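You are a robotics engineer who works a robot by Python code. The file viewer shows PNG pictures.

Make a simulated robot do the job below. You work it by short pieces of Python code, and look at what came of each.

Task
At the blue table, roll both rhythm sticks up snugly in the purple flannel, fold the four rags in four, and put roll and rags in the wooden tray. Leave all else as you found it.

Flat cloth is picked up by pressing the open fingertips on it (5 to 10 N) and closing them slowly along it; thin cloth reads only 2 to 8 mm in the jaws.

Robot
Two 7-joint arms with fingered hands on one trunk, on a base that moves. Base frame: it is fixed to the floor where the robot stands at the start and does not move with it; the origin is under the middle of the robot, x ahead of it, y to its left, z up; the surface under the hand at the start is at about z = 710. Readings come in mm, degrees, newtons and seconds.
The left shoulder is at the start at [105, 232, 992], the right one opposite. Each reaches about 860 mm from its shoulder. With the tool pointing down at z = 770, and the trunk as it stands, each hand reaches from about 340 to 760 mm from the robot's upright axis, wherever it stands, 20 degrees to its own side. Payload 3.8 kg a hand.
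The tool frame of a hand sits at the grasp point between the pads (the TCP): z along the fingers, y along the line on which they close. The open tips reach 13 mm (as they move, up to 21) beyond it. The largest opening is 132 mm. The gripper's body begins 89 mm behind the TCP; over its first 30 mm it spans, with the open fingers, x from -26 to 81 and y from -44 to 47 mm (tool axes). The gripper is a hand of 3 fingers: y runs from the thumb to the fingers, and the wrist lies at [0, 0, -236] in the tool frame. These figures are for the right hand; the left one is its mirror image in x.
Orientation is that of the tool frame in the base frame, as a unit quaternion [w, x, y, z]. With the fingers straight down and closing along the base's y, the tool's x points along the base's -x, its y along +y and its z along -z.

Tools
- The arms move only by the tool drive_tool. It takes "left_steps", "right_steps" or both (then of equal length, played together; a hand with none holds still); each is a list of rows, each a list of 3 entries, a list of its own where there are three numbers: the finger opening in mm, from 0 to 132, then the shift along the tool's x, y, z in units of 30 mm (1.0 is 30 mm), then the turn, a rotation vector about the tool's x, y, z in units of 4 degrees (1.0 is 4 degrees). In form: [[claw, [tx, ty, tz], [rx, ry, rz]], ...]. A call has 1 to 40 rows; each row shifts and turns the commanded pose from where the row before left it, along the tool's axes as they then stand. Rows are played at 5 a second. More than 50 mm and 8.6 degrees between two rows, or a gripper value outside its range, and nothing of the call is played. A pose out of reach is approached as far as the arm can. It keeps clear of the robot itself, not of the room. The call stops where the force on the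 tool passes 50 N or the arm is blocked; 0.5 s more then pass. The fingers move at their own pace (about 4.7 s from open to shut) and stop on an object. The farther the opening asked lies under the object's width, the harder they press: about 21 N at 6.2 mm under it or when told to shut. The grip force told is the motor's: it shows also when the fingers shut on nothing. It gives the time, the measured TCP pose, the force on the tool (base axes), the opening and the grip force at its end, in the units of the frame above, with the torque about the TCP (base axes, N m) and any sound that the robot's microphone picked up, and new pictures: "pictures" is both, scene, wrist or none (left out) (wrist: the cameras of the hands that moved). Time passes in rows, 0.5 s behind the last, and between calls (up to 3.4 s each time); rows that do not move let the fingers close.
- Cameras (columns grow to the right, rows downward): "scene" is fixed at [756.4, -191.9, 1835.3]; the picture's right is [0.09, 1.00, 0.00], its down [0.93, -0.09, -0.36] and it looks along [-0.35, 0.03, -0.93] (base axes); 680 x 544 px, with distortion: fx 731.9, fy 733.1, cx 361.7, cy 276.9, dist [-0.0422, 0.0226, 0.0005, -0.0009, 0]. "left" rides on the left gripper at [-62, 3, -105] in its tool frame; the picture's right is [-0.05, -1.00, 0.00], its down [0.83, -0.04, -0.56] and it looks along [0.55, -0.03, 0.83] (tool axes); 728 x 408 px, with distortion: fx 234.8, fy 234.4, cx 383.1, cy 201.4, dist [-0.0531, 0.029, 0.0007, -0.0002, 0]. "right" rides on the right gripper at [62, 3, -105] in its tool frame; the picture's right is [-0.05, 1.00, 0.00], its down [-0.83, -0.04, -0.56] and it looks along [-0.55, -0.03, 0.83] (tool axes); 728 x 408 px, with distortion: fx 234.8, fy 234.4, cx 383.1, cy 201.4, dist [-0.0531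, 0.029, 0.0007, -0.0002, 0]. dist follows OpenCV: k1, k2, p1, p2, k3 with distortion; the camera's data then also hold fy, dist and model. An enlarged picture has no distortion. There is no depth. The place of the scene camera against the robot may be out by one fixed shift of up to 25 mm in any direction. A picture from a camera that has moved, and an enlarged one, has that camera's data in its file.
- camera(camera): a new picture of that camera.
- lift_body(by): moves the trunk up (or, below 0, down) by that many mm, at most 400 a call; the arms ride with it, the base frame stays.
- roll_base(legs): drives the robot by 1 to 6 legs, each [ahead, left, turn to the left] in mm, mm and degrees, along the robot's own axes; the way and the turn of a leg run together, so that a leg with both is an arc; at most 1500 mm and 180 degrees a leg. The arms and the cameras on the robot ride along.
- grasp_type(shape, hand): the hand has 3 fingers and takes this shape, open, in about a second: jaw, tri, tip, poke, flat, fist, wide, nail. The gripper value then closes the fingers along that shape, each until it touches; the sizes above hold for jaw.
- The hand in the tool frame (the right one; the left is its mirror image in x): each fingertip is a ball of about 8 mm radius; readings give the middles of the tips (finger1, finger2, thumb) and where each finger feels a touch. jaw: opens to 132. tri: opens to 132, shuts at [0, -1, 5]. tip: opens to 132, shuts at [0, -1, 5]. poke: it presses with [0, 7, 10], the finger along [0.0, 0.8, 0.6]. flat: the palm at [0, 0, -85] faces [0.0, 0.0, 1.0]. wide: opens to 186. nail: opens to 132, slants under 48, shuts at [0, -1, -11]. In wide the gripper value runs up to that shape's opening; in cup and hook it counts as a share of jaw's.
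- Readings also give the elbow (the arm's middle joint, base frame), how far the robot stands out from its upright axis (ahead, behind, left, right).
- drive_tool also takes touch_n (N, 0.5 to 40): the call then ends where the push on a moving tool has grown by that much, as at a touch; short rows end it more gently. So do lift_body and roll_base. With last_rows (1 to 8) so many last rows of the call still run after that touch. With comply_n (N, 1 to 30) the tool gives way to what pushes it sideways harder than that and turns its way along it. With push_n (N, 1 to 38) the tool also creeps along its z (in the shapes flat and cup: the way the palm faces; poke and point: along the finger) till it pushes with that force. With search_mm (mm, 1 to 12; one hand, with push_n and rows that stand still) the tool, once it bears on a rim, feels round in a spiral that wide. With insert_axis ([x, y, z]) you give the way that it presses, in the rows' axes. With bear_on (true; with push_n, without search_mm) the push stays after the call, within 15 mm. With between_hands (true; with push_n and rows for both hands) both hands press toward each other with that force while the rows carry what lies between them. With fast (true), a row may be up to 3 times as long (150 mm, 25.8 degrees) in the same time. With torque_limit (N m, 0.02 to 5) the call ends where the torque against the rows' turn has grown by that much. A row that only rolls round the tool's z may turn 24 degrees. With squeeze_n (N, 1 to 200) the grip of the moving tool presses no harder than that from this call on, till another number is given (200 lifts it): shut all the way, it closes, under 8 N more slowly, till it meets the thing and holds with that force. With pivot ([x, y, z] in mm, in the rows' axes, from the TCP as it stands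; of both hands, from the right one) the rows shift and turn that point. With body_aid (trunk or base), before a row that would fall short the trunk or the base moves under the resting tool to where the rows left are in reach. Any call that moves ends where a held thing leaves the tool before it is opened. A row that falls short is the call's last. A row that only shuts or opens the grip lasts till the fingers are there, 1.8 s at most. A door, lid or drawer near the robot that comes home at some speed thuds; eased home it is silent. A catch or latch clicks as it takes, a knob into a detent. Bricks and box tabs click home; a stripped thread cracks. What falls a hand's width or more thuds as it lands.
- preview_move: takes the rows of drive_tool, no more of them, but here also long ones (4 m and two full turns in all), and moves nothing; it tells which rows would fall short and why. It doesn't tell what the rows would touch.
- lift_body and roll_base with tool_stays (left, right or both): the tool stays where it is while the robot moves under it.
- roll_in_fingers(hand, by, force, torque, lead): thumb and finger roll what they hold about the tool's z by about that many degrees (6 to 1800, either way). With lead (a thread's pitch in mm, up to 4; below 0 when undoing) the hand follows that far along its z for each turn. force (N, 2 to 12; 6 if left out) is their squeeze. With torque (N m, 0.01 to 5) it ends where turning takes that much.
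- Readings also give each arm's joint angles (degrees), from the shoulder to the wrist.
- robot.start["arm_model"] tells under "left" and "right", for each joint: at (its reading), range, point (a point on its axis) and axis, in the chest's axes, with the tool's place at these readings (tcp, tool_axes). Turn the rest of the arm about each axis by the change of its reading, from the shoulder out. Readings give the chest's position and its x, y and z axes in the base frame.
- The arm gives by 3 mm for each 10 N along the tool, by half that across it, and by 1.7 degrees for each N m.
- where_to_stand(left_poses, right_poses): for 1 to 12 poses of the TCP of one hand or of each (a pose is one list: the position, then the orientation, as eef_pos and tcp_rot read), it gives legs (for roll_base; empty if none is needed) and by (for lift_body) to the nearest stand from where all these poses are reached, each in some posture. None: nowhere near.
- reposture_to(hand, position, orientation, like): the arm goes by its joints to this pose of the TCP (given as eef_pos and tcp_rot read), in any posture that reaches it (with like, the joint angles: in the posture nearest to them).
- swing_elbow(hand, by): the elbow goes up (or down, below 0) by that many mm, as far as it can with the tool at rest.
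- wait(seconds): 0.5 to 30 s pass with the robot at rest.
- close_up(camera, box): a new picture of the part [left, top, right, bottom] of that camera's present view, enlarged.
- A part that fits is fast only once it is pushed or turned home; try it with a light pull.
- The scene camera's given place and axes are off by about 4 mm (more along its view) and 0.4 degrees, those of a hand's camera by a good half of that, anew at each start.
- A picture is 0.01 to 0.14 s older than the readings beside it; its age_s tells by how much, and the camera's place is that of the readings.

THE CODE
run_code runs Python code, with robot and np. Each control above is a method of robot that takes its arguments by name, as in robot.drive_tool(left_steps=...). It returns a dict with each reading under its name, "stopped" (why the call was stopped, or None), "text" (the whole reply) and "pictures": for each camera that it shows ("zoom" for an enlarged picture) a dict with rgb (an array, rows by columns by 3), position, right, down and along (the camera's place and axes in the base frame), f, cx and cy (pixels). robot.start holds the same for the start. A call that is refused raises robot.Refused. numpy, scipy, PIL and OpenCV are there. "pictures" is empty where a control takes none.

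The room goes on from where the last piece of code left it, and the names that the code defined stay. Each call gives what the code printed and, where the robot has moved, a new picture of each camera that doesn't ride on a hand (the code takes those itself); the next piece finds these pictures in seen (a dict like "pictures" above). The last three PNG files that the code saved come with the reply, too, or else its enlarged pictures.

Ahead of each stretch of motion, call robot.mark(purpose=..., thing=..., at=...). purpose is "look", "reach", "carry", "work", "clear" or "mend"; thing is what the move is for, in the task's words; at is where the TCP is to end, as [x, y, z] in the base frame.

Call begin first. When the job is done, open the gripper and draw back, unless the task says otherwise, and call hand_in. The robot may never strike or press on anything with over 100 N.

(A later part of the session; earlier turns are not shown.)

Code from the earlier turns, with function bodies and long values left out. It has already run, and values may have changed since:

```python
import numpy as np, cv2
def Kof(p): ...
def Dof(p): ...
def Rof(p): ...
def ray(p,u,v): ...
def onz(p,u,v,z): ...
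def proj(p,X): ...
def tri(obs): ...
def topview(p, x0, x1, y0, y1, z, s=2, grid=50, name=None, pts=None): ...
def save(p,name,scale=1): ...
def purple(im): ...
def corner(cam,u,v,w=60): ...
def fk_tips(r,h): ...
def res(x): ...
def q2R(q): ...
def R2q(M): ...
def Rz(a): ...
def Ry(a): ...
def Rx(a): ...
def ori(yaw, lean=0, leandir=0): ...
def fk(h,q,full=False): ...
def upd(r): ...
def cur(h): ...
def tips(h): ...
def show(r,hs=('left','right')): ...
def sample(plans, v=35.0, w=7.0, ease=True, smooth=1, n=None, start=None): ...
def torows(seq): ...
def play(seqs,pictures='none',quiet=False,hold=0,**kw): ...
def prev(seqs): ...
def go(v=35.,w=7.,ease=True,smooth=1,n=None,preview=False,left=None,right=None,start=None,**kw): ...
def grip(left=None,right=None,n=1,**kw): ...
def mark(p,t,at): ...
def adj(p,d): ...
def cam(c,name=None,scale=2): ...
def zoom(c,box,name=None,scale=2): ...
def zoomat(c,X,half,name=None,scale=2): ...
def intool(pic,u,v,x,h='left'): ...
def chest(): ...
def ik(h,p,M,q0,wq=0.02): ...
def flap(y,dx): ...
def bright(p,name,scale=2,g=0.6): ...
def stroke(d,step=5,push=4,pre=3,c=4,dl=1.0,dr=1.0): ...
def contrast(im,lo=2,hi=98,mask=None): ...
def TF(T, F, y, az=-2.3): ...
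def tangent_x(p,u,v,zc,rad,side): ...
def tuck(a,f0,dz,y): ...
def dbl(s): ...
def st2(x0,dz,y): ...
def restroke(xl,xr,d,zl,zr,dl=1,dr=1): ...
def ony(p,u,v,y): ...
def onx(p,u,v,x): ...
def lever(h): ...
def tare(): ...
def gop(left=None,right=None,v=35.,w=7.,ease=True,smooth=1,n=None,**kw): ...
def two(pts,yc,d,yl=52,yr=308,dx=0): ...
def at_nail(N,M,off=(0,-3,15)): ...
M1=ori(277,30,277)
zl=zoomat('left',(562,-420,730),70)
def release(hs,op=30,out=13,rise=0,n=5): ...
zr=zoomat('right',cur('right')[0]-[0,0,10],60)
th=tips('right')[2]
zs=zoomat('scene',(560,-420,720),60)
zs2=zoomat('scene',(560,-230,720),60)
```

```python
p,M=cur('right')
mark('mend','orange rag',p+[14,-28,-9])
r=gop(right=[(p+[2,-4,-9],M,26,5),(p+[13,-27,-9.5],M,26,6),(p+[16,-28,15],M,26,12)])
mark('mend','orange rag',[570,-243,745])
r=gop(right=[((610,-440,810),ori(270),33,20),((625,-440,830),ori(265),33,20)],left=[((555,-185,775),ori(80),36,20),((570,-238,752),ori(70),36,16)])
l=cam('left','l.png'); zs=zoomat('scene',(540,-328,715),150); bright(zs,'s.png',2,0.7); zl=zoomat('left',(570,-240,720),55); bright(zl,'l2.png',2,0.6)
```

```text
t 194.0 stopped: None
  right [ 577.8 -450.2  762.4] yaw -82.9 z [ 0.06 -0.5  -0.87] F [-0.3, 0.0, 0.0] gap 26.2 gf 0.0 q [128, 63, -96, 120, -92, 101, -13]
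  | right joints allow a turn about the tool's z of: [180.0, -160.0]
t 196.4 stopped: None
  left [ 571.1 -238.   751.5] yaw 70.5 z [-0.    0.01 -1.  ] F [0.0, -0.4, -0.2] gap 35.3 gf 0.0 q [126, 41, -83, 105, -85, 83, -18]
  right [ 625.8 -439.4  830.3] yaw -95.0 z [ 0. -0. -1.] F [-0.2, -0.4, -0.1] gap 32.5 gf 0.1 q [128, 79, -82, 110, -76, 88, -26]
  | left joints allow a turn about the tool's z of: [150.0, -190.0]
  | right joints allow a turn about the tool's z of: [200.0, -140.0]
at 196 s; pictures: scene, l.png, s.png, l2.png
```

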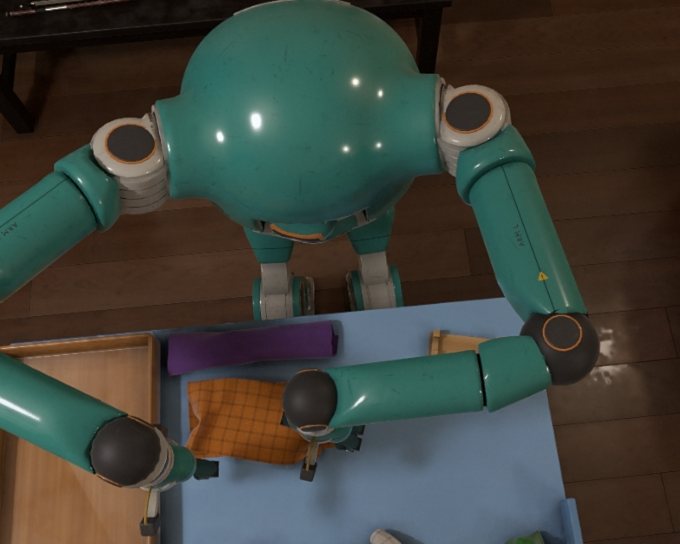

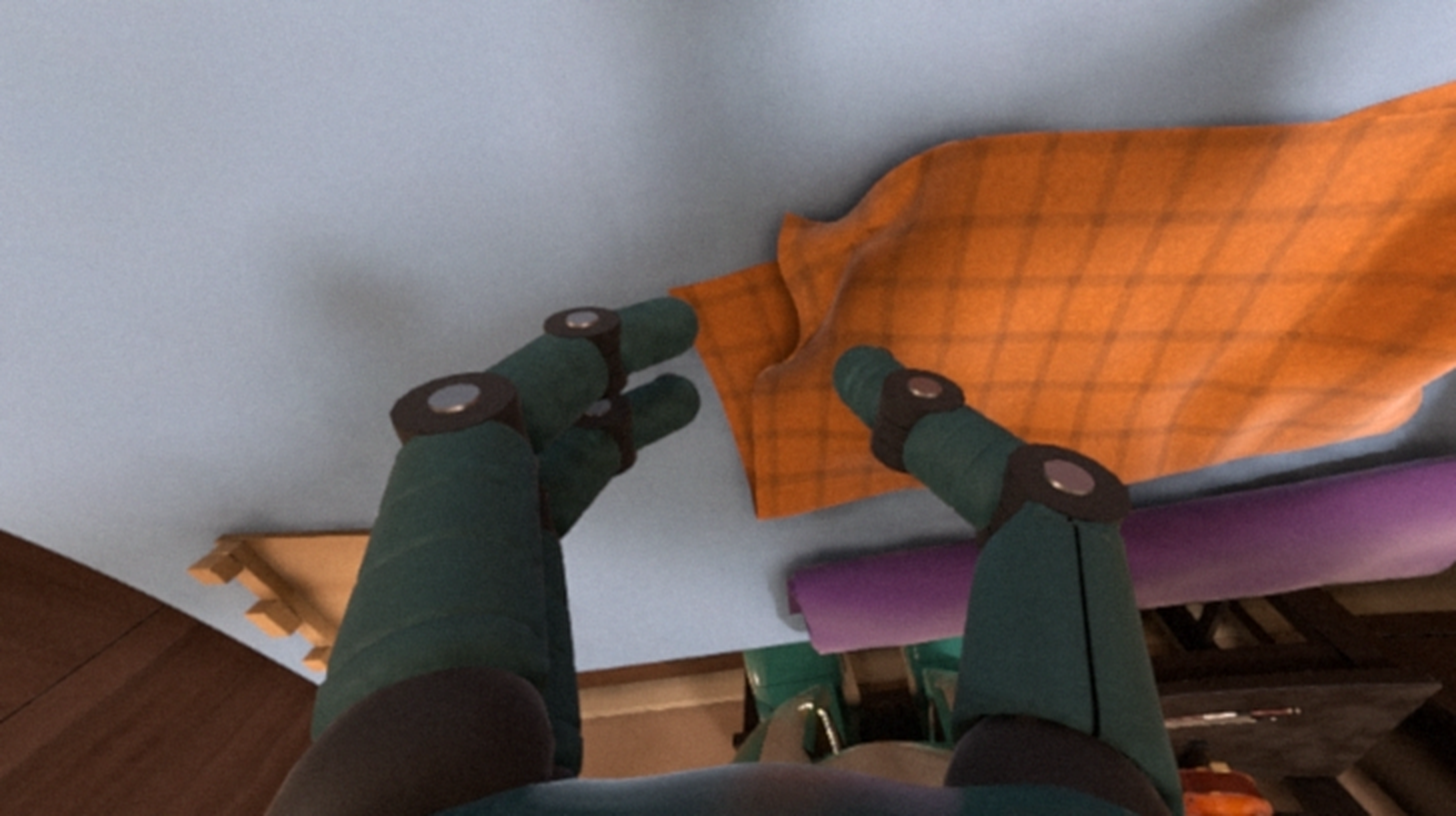

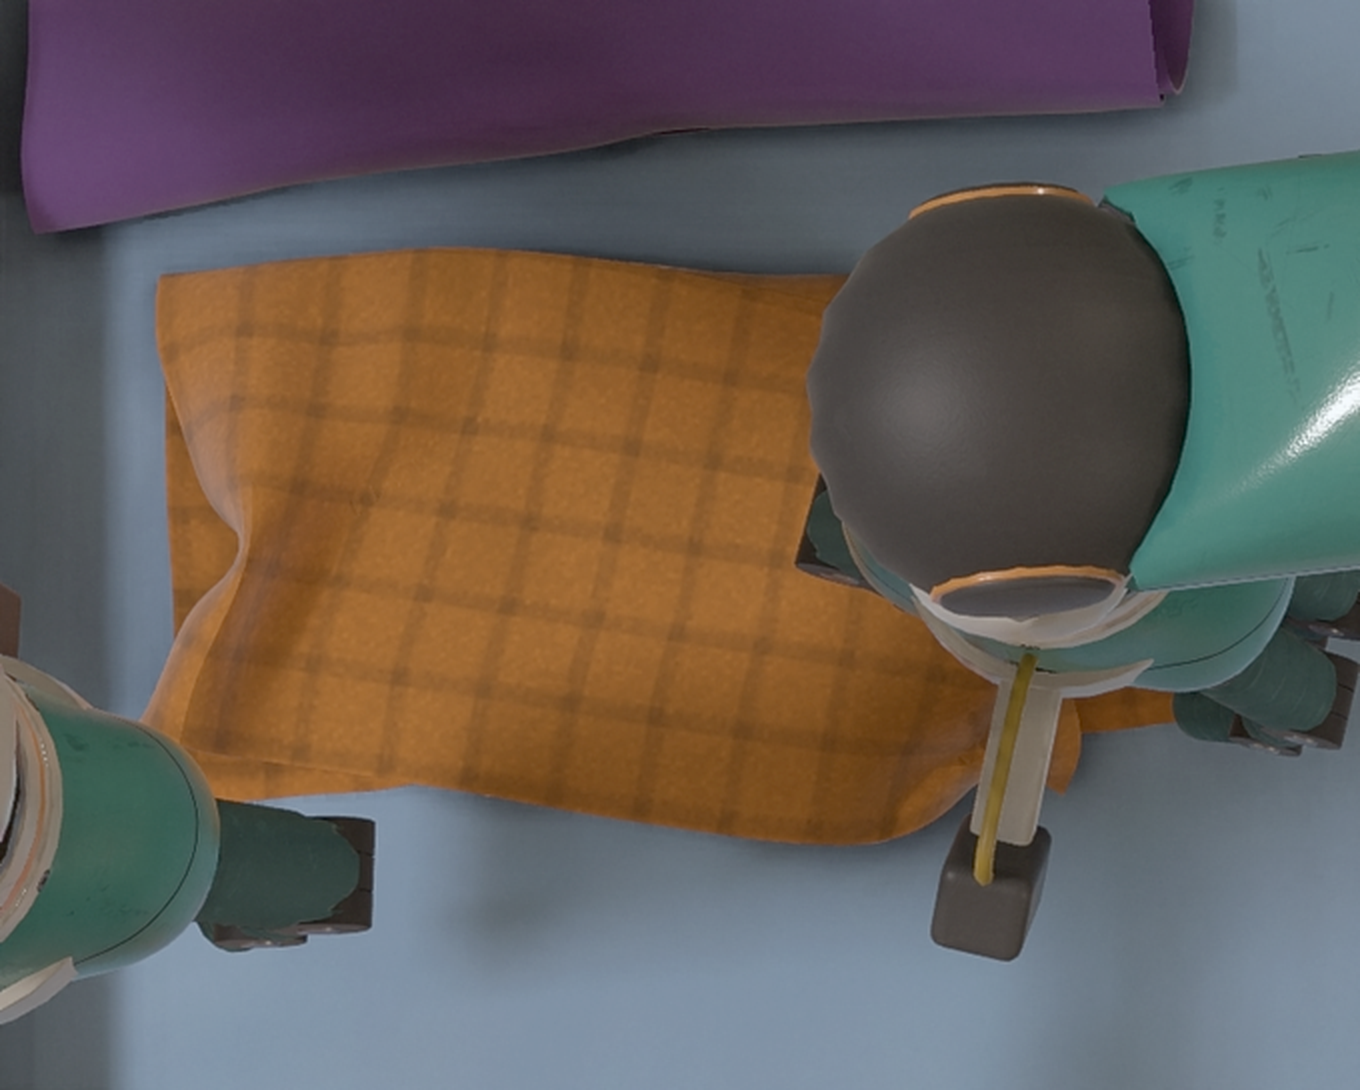

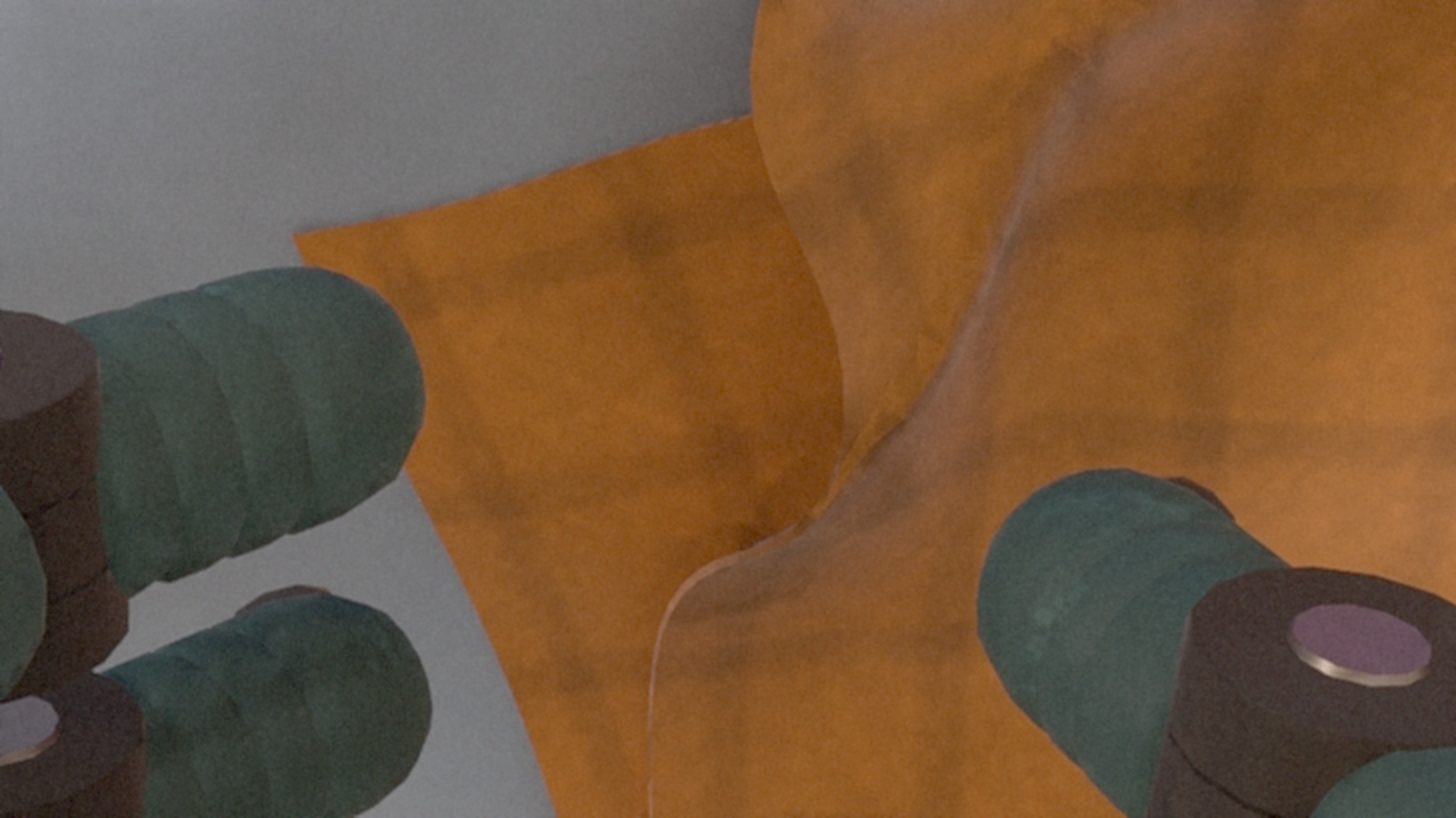

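```python
q=cam('right','r.png'); zr=zoomat('right',(545,-430,718),80); bright(zr,'r2.png',2,0.8); zr3=zoomat('right',(585,-245,720),60); bright(zr3,'r3.png',2,0.8)
```

```text
at 196 s; pictures: r.png, r2.png, r3.png
```

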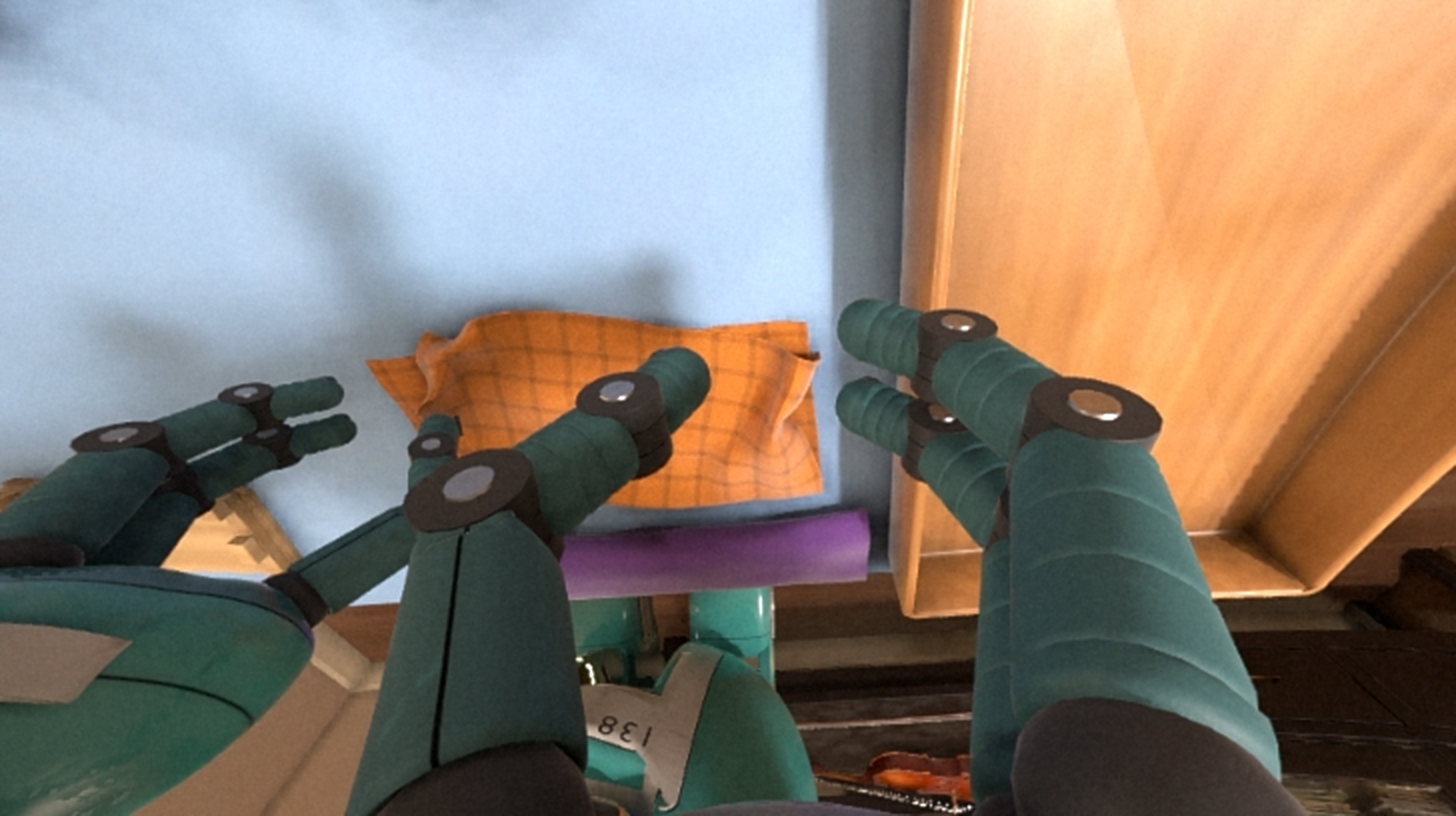

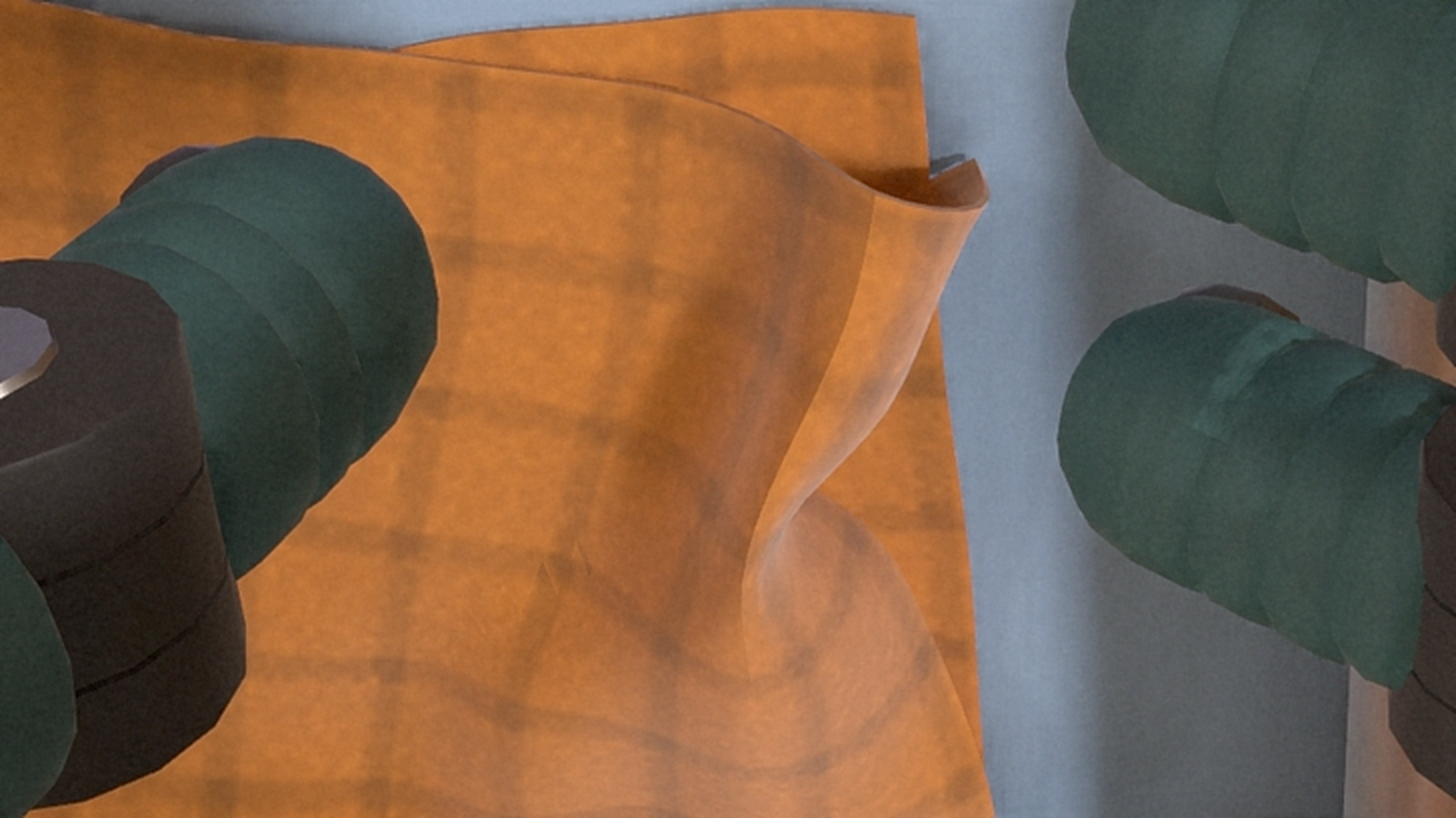

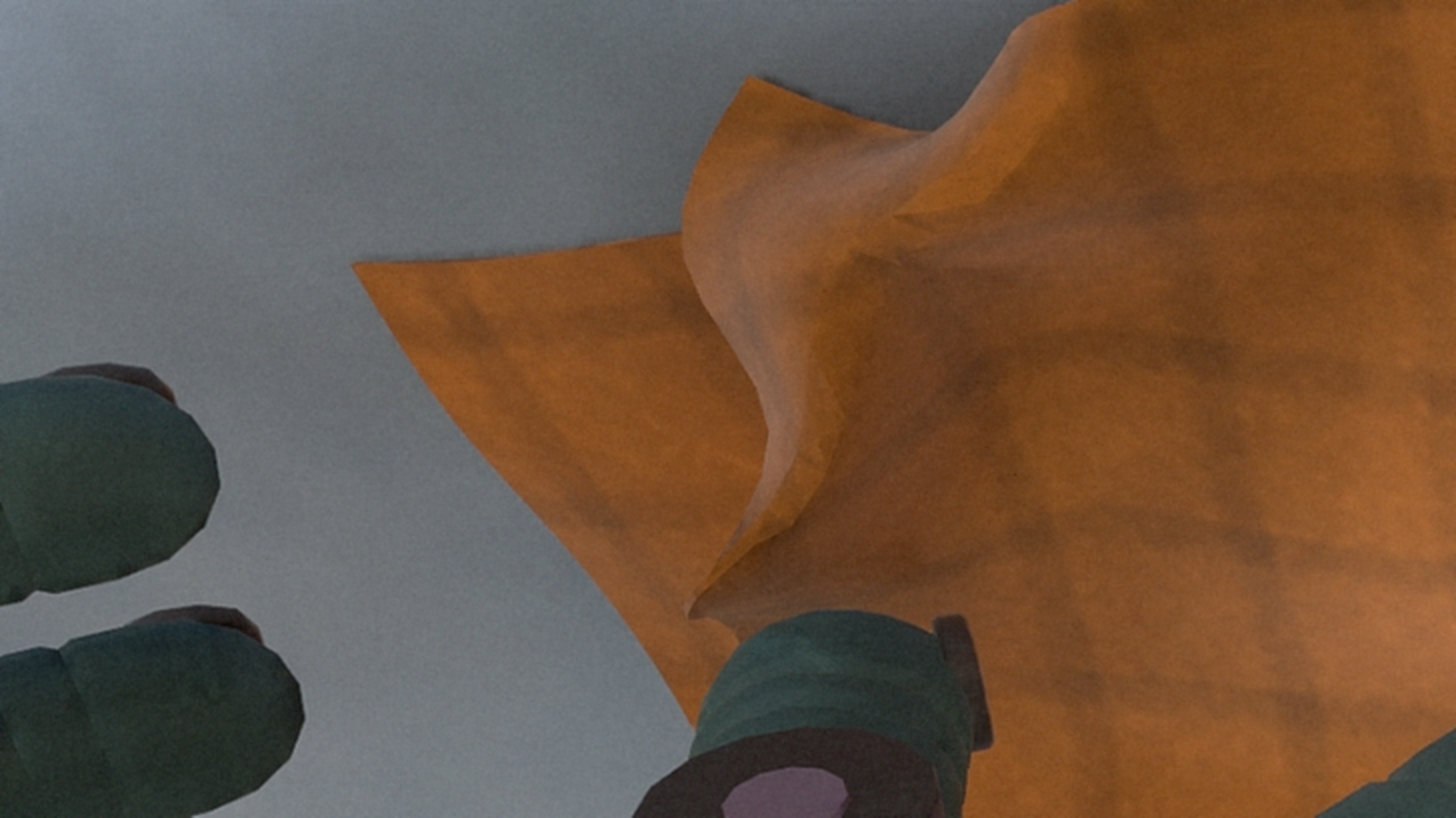

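```python
print('lower corner L',onz(zl,294/2,236/2,711),onz(zr3,352/2,265/2,711))
off=onz(zl,294/2,236/2,711)-onz(zr3,352/2,265/2,711)
zr3c=dict(zr3); zr3c['position']=zr3['position']+off
print('tip',tri([(l,789/2,213/2),(zr3c,750/2,77/2)]))
def epi(pa,ua,va,pb,zs_=(712,718,724,730,736,742)):
    for zz in zs_:
        X=onz(pa,ua/2,va/2,zz); print('  ',X.round(0),(proj(pb,X)[0]*2).round(0))
for uv in [(1030,170),(930,380),(843,400),(690,580)]:
    print(uv); epi(zl,*uv,zr3c)
```

```text
lower corner L [ 590.03313404 -210.60902151  711.        ] [ 599.29542463 -212.39038223  711.        ]
tip (array([ 601.51062852, -253.95770584,  710.85219714]), [0.0, 0.0])
(1030, 170)
   [ 579. -266.  712.] [1012.  299.]
   [ 582. -266.  718.] [956. 311.]
   [ 584. -265.  724.] [897. 325.]
   [ 586. -265.  730.] [835. 339.]
   [ 588. -265.  736.] [770. 353.]
   [ 590. -264.  742.] [701. 369.]
(930, 380)
   [ 565. -255.  712.] [978. 456.]
   [ 568. -255.  718.] [924. 465.]
   [ 570. -255.  724.] [868. 475.]
   [ 573. -255.  730.] [808. 486.]
   [ 576. -255.  736.] [746. 497.]
   [ 579. -255.  742.] [679. 509.]
(843, 400)
   [ 565. -248.  712.] [902. 463.]
   [ 568. -248.  718.] [849. 472.]
   [ 571. -249.  724.] [794. 482.]
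   [ 574. -249.  730.] [737. 492.]
   [ 576. -249.  736.] [675. 503.]
   [ 579. -250.  742.] [611. 515.]
(690, 580)
   [ 553. -231.  712.] [803. 598.]
   [ 556. -232.  718.] [754. 605.]
   [ 559. -233.  724.] [702. 613.]
   [ 563. -235.  730.] [648. 620.]
   [ 566. -236.  736.] [590. 628.]
   [ 569. -237.  742.] [529. 637.]
at 196 s; pictures: none, as the robot has not moved
```

```python
mark('mend','orange rag',[556,-224,733])
r=gop(left=[((572,-250,738),ori(52),28,10),((572,-251,727.5),ori(50),28,7)])
r=grip(left=0,squeeze_n=4)
r=gop(left=[((568,-244,738),ori(56),0,7),((556,-224,735),ori(72),0,7)],squeeze_n=4)
l=cam('left','l.png'); zs=zoomat('scene',(540,-328,715),150); bright(zs,'s.png',2,0.7); zr3=zoomat('right',(570,-240,720),70); bright(zr3,'r3.png',2,0.8)
```

```text
t 197.8 stopped: None
  left [ 571.4 -251.8  727.8] yaw 49.8 z [ 0. -0. -1.] F [0.0, -0.6, 0.1] gap 28.7 gf 0.0 q [124, 38, -85, 103, -87, 81, -39]
  | left joints allow a turn about the tool's z of: [130.0, -210.0]
t 200.0 stopped: None
  left [ 571.4 -251.3  727.9] yaw 49.9 z [ 0. -0. -1.] F [0.0, -0.5, 0.0] gap 0.0 gf 4.1 q [124, 39, -85, 103, -87, 81, -39]
  | left_mean force: [0.03, -0.45, -0.06]
  | right_mean force: [-0.24, -0.15, 0.1]
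  | left joints allow a turn about the tool's z of: [130.0, -210.0]
t 201.7 stopped: None
  left [ 556.5 -223.8  734.7] yaw 71.8 z [ 0. -0. -1.] F [-0.2, -0.5, -0.3] gap 0.0 gf 4.0 q [124, 44, -84, 110, -87, 81, -14]
  | left joints allow a turn about the tool's z of: [150.0, -190.0]
at 202 s; pictures: scene, l.png, s.png, r3.png
```

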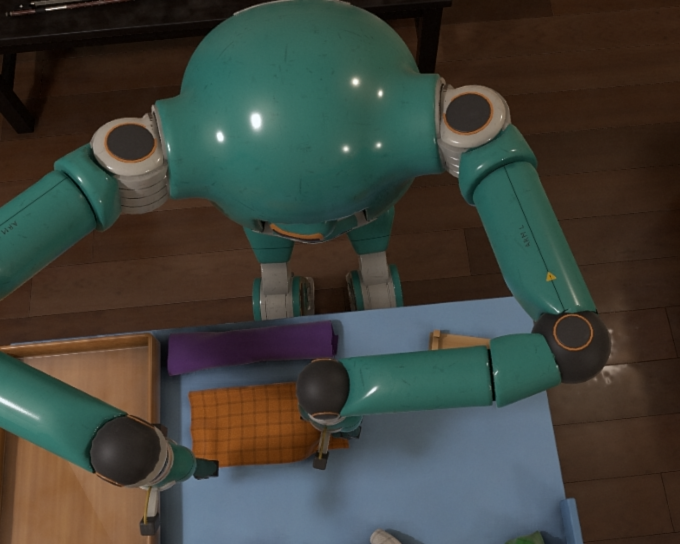

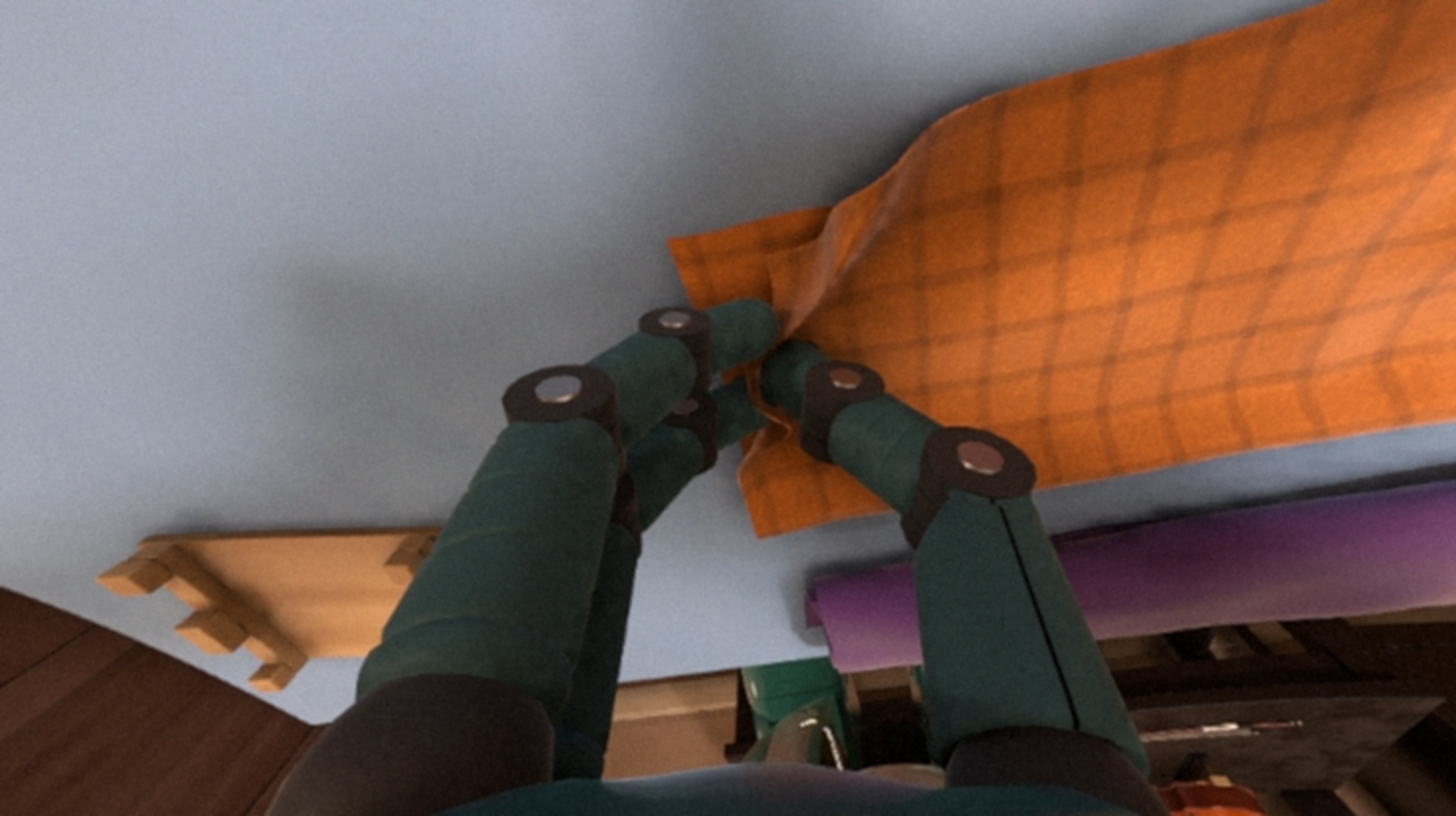

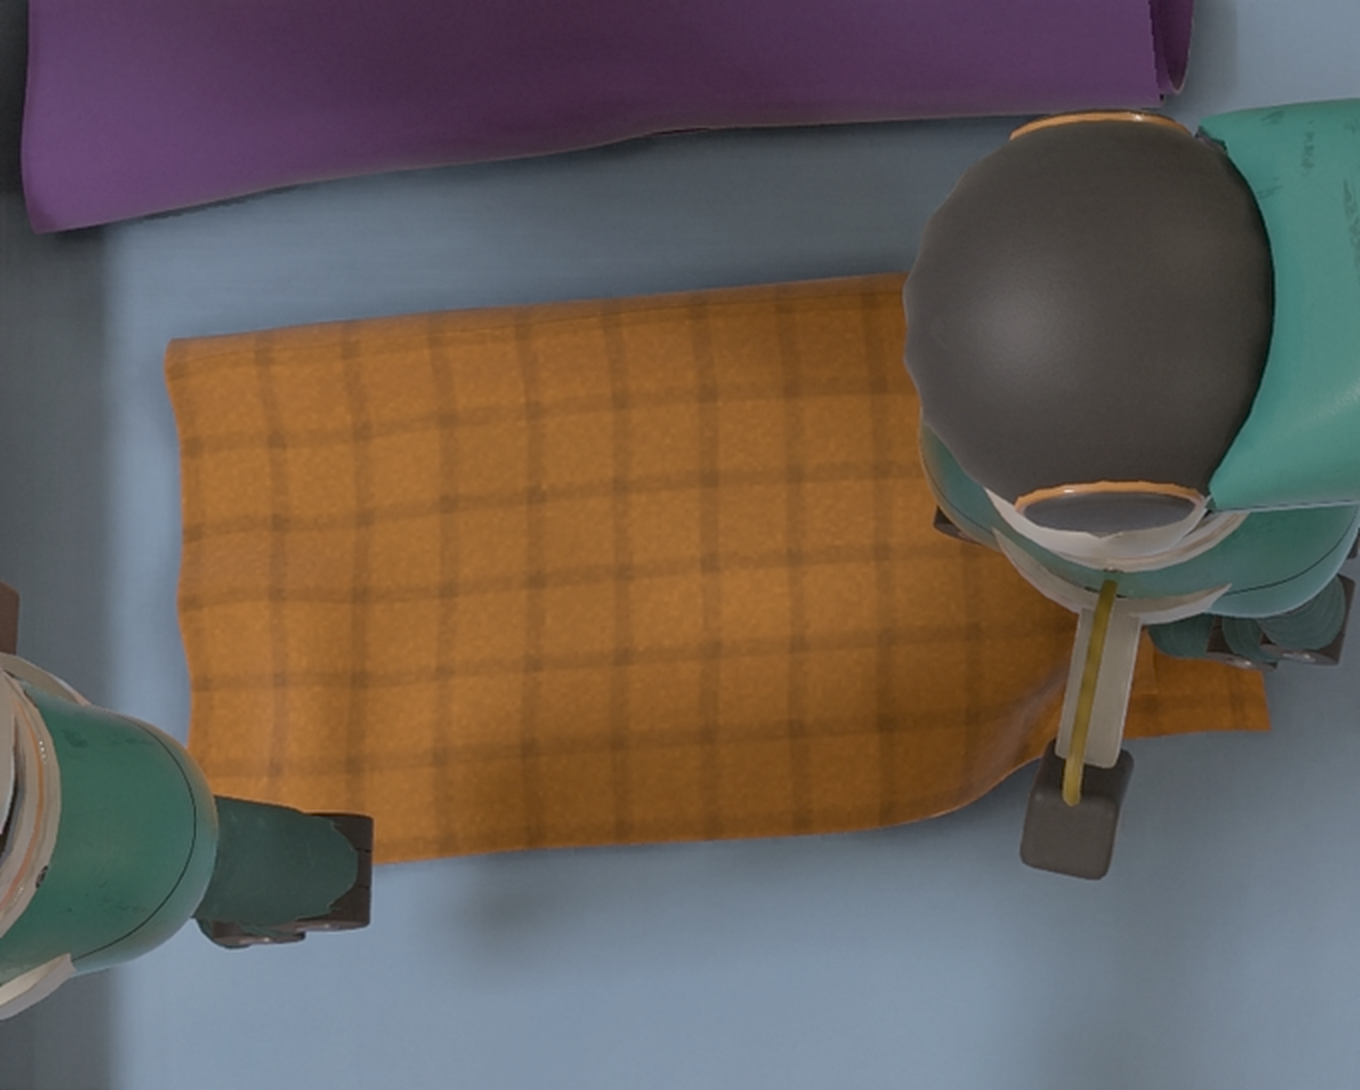

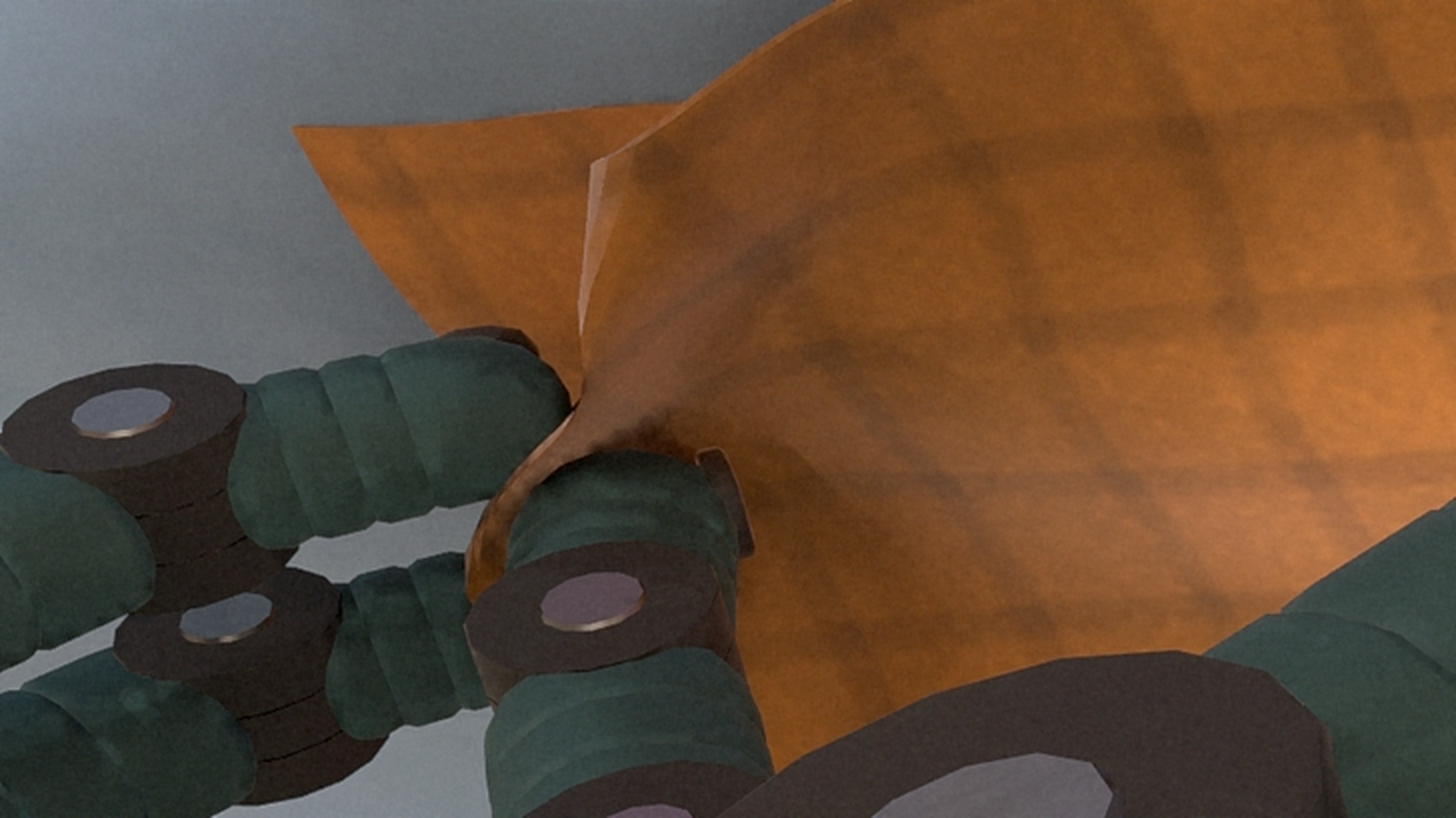

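```python
for nm,uv,zz in [('lower corner',(1270,728),711),('top edge',(880,828),712),('top edge',(620,846),712),('top edge',(380,862),712),('fold',(170,342),718),('fold',(540,308),718),('fold',(900,274),718),('right side',(183,520),713),('right side',(190,720),713)]:
    print(nm,onz(zs,uv[0]/2,uv[1]/2,zz).round(1))
r=gop(left=[((548,-224,738),ori(76),0,5),((539,-224,733),ori(80),0,5)],squeeze_n=4)
l=cam('left','l.png'); zs=zoomat('scene',(540,-328,715),150); bright(zs,'s.png',2,0.7); q=cam('right','r.png')
```

```text
lower corner [ 592.6 -202.8  711. ]
top edge [ 605.2 -289.7  712. ]
top edge [ 603.2 -346.4  712. ]
top edge [ 601.1 -398.7  712. ]
fold [ 482.8 -440.8  718. ]
fold [ 483.7 -357.5  718. ]
fold [ 484.5 -276.2  718. ]
right side [ 522.2 -439.8  713. ]
right side [ 566.4 -439.2  713. ]
t 203.1 stopped: None
  left [ 538.9 -223.7  733.1] yaw 80.2 z [-0. -0. -1.] F [0.2, -0.4, -0.2] gap 0.0 gf 3.8 q [124, 44, -84, 114, -88, 81, -3]
  | left joints allow a turn about the tool's z of: [160.0, -170.0]
at 203 s; pictures: scene, l.png, s.png, r.png
```

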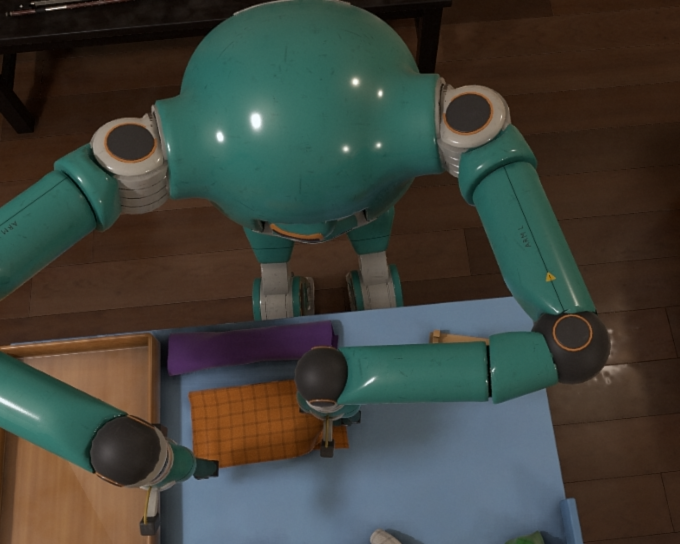

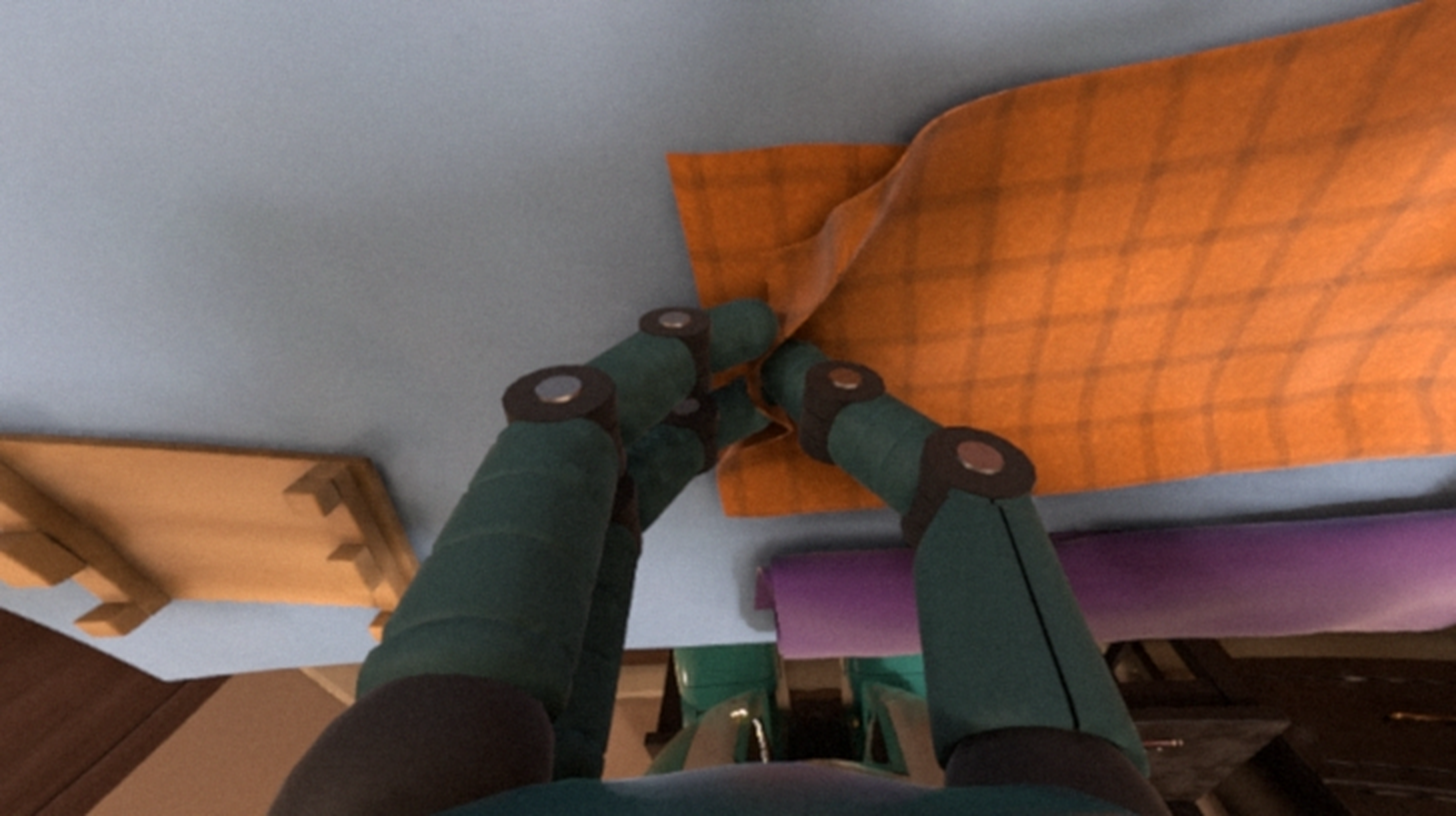

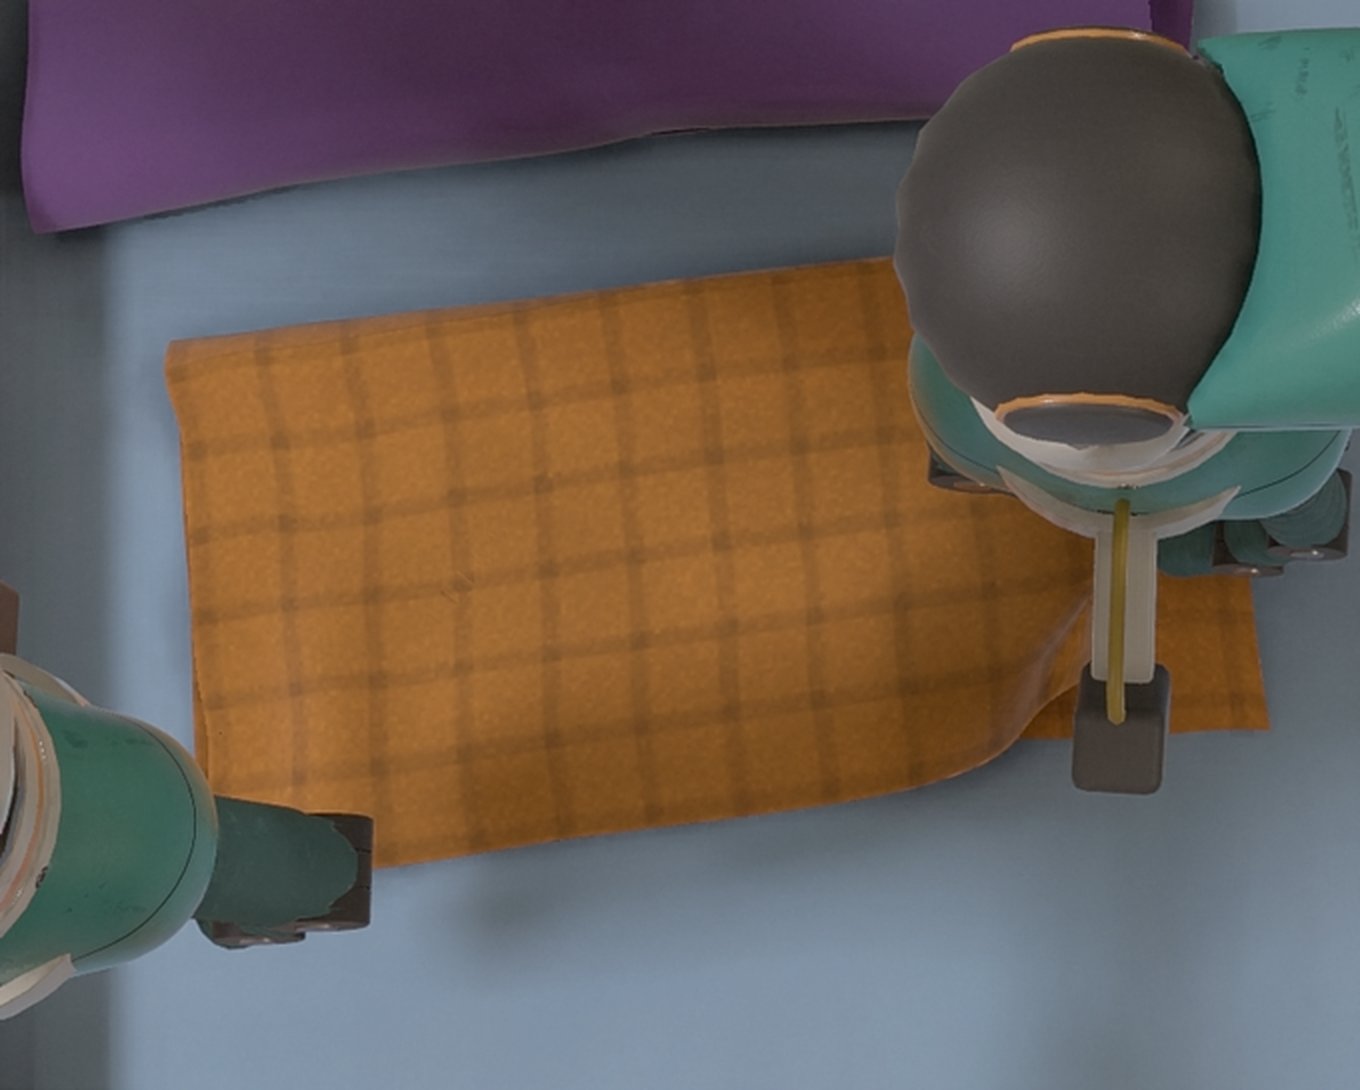

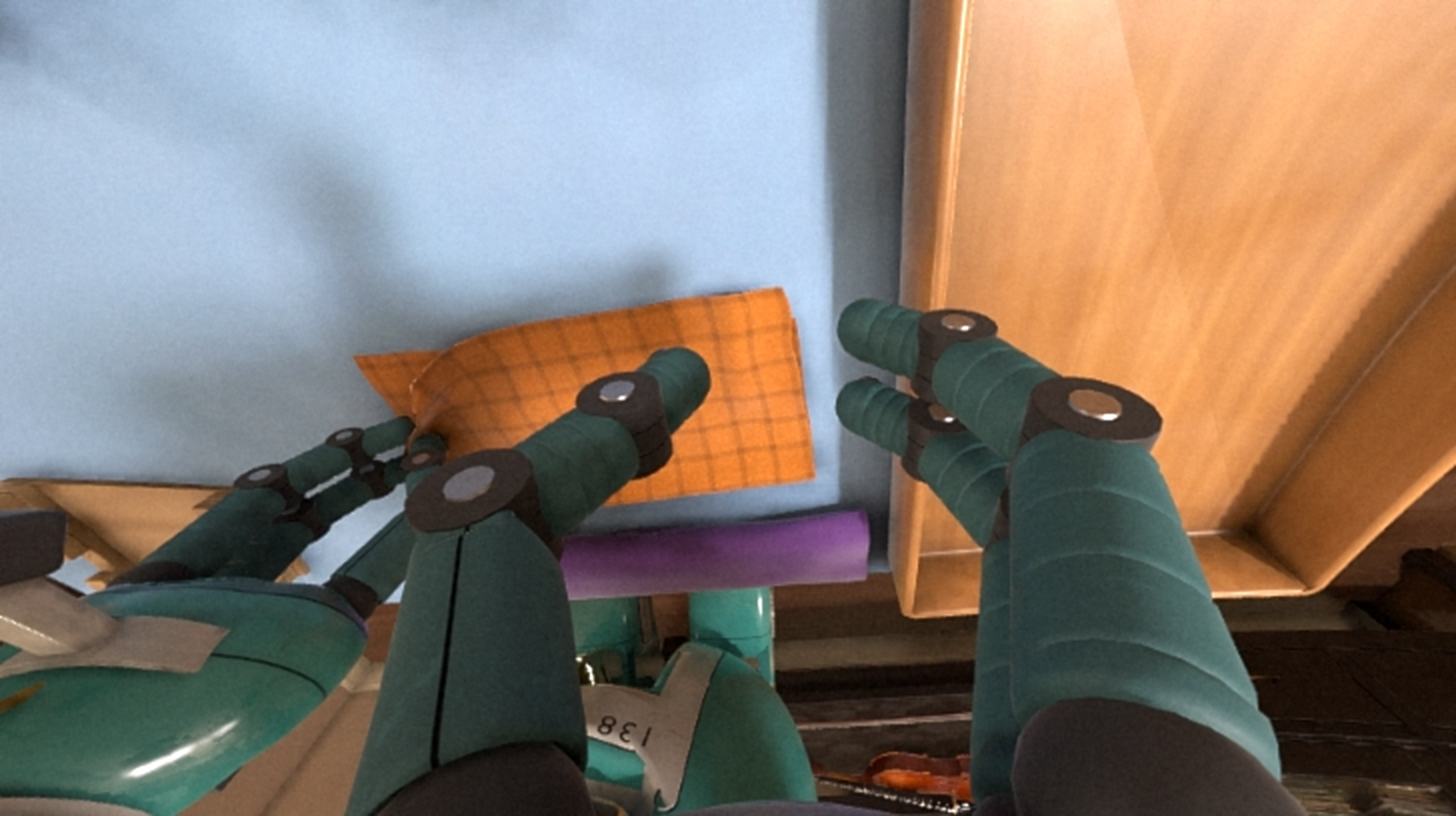

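```python
r=gop(left=[((538,-232,730),ori(80),0,3)],squeeze_n=4,ease=False)
l=cam('left','l.png'); zs=zoomat('scene',(540,-328,715),150); bright(zs,'s.png',2,0.7); q=cam('right','r.png')
```

```text
t 204.0 stopped: None
  left [ 538.1 -232.7  730.4] yaw 79.7 z [-0. -0. -1.] F [-0.1, -0.3, -0.1] gap 0.0 gf 3.9 q [124, 42, -84, 112, -88, 81, -3]
  | left joints allow a turn about the tool's z of: [170.0, -170.0]
at 204 s; pictures: scene, l.png, s.png, r.png
```

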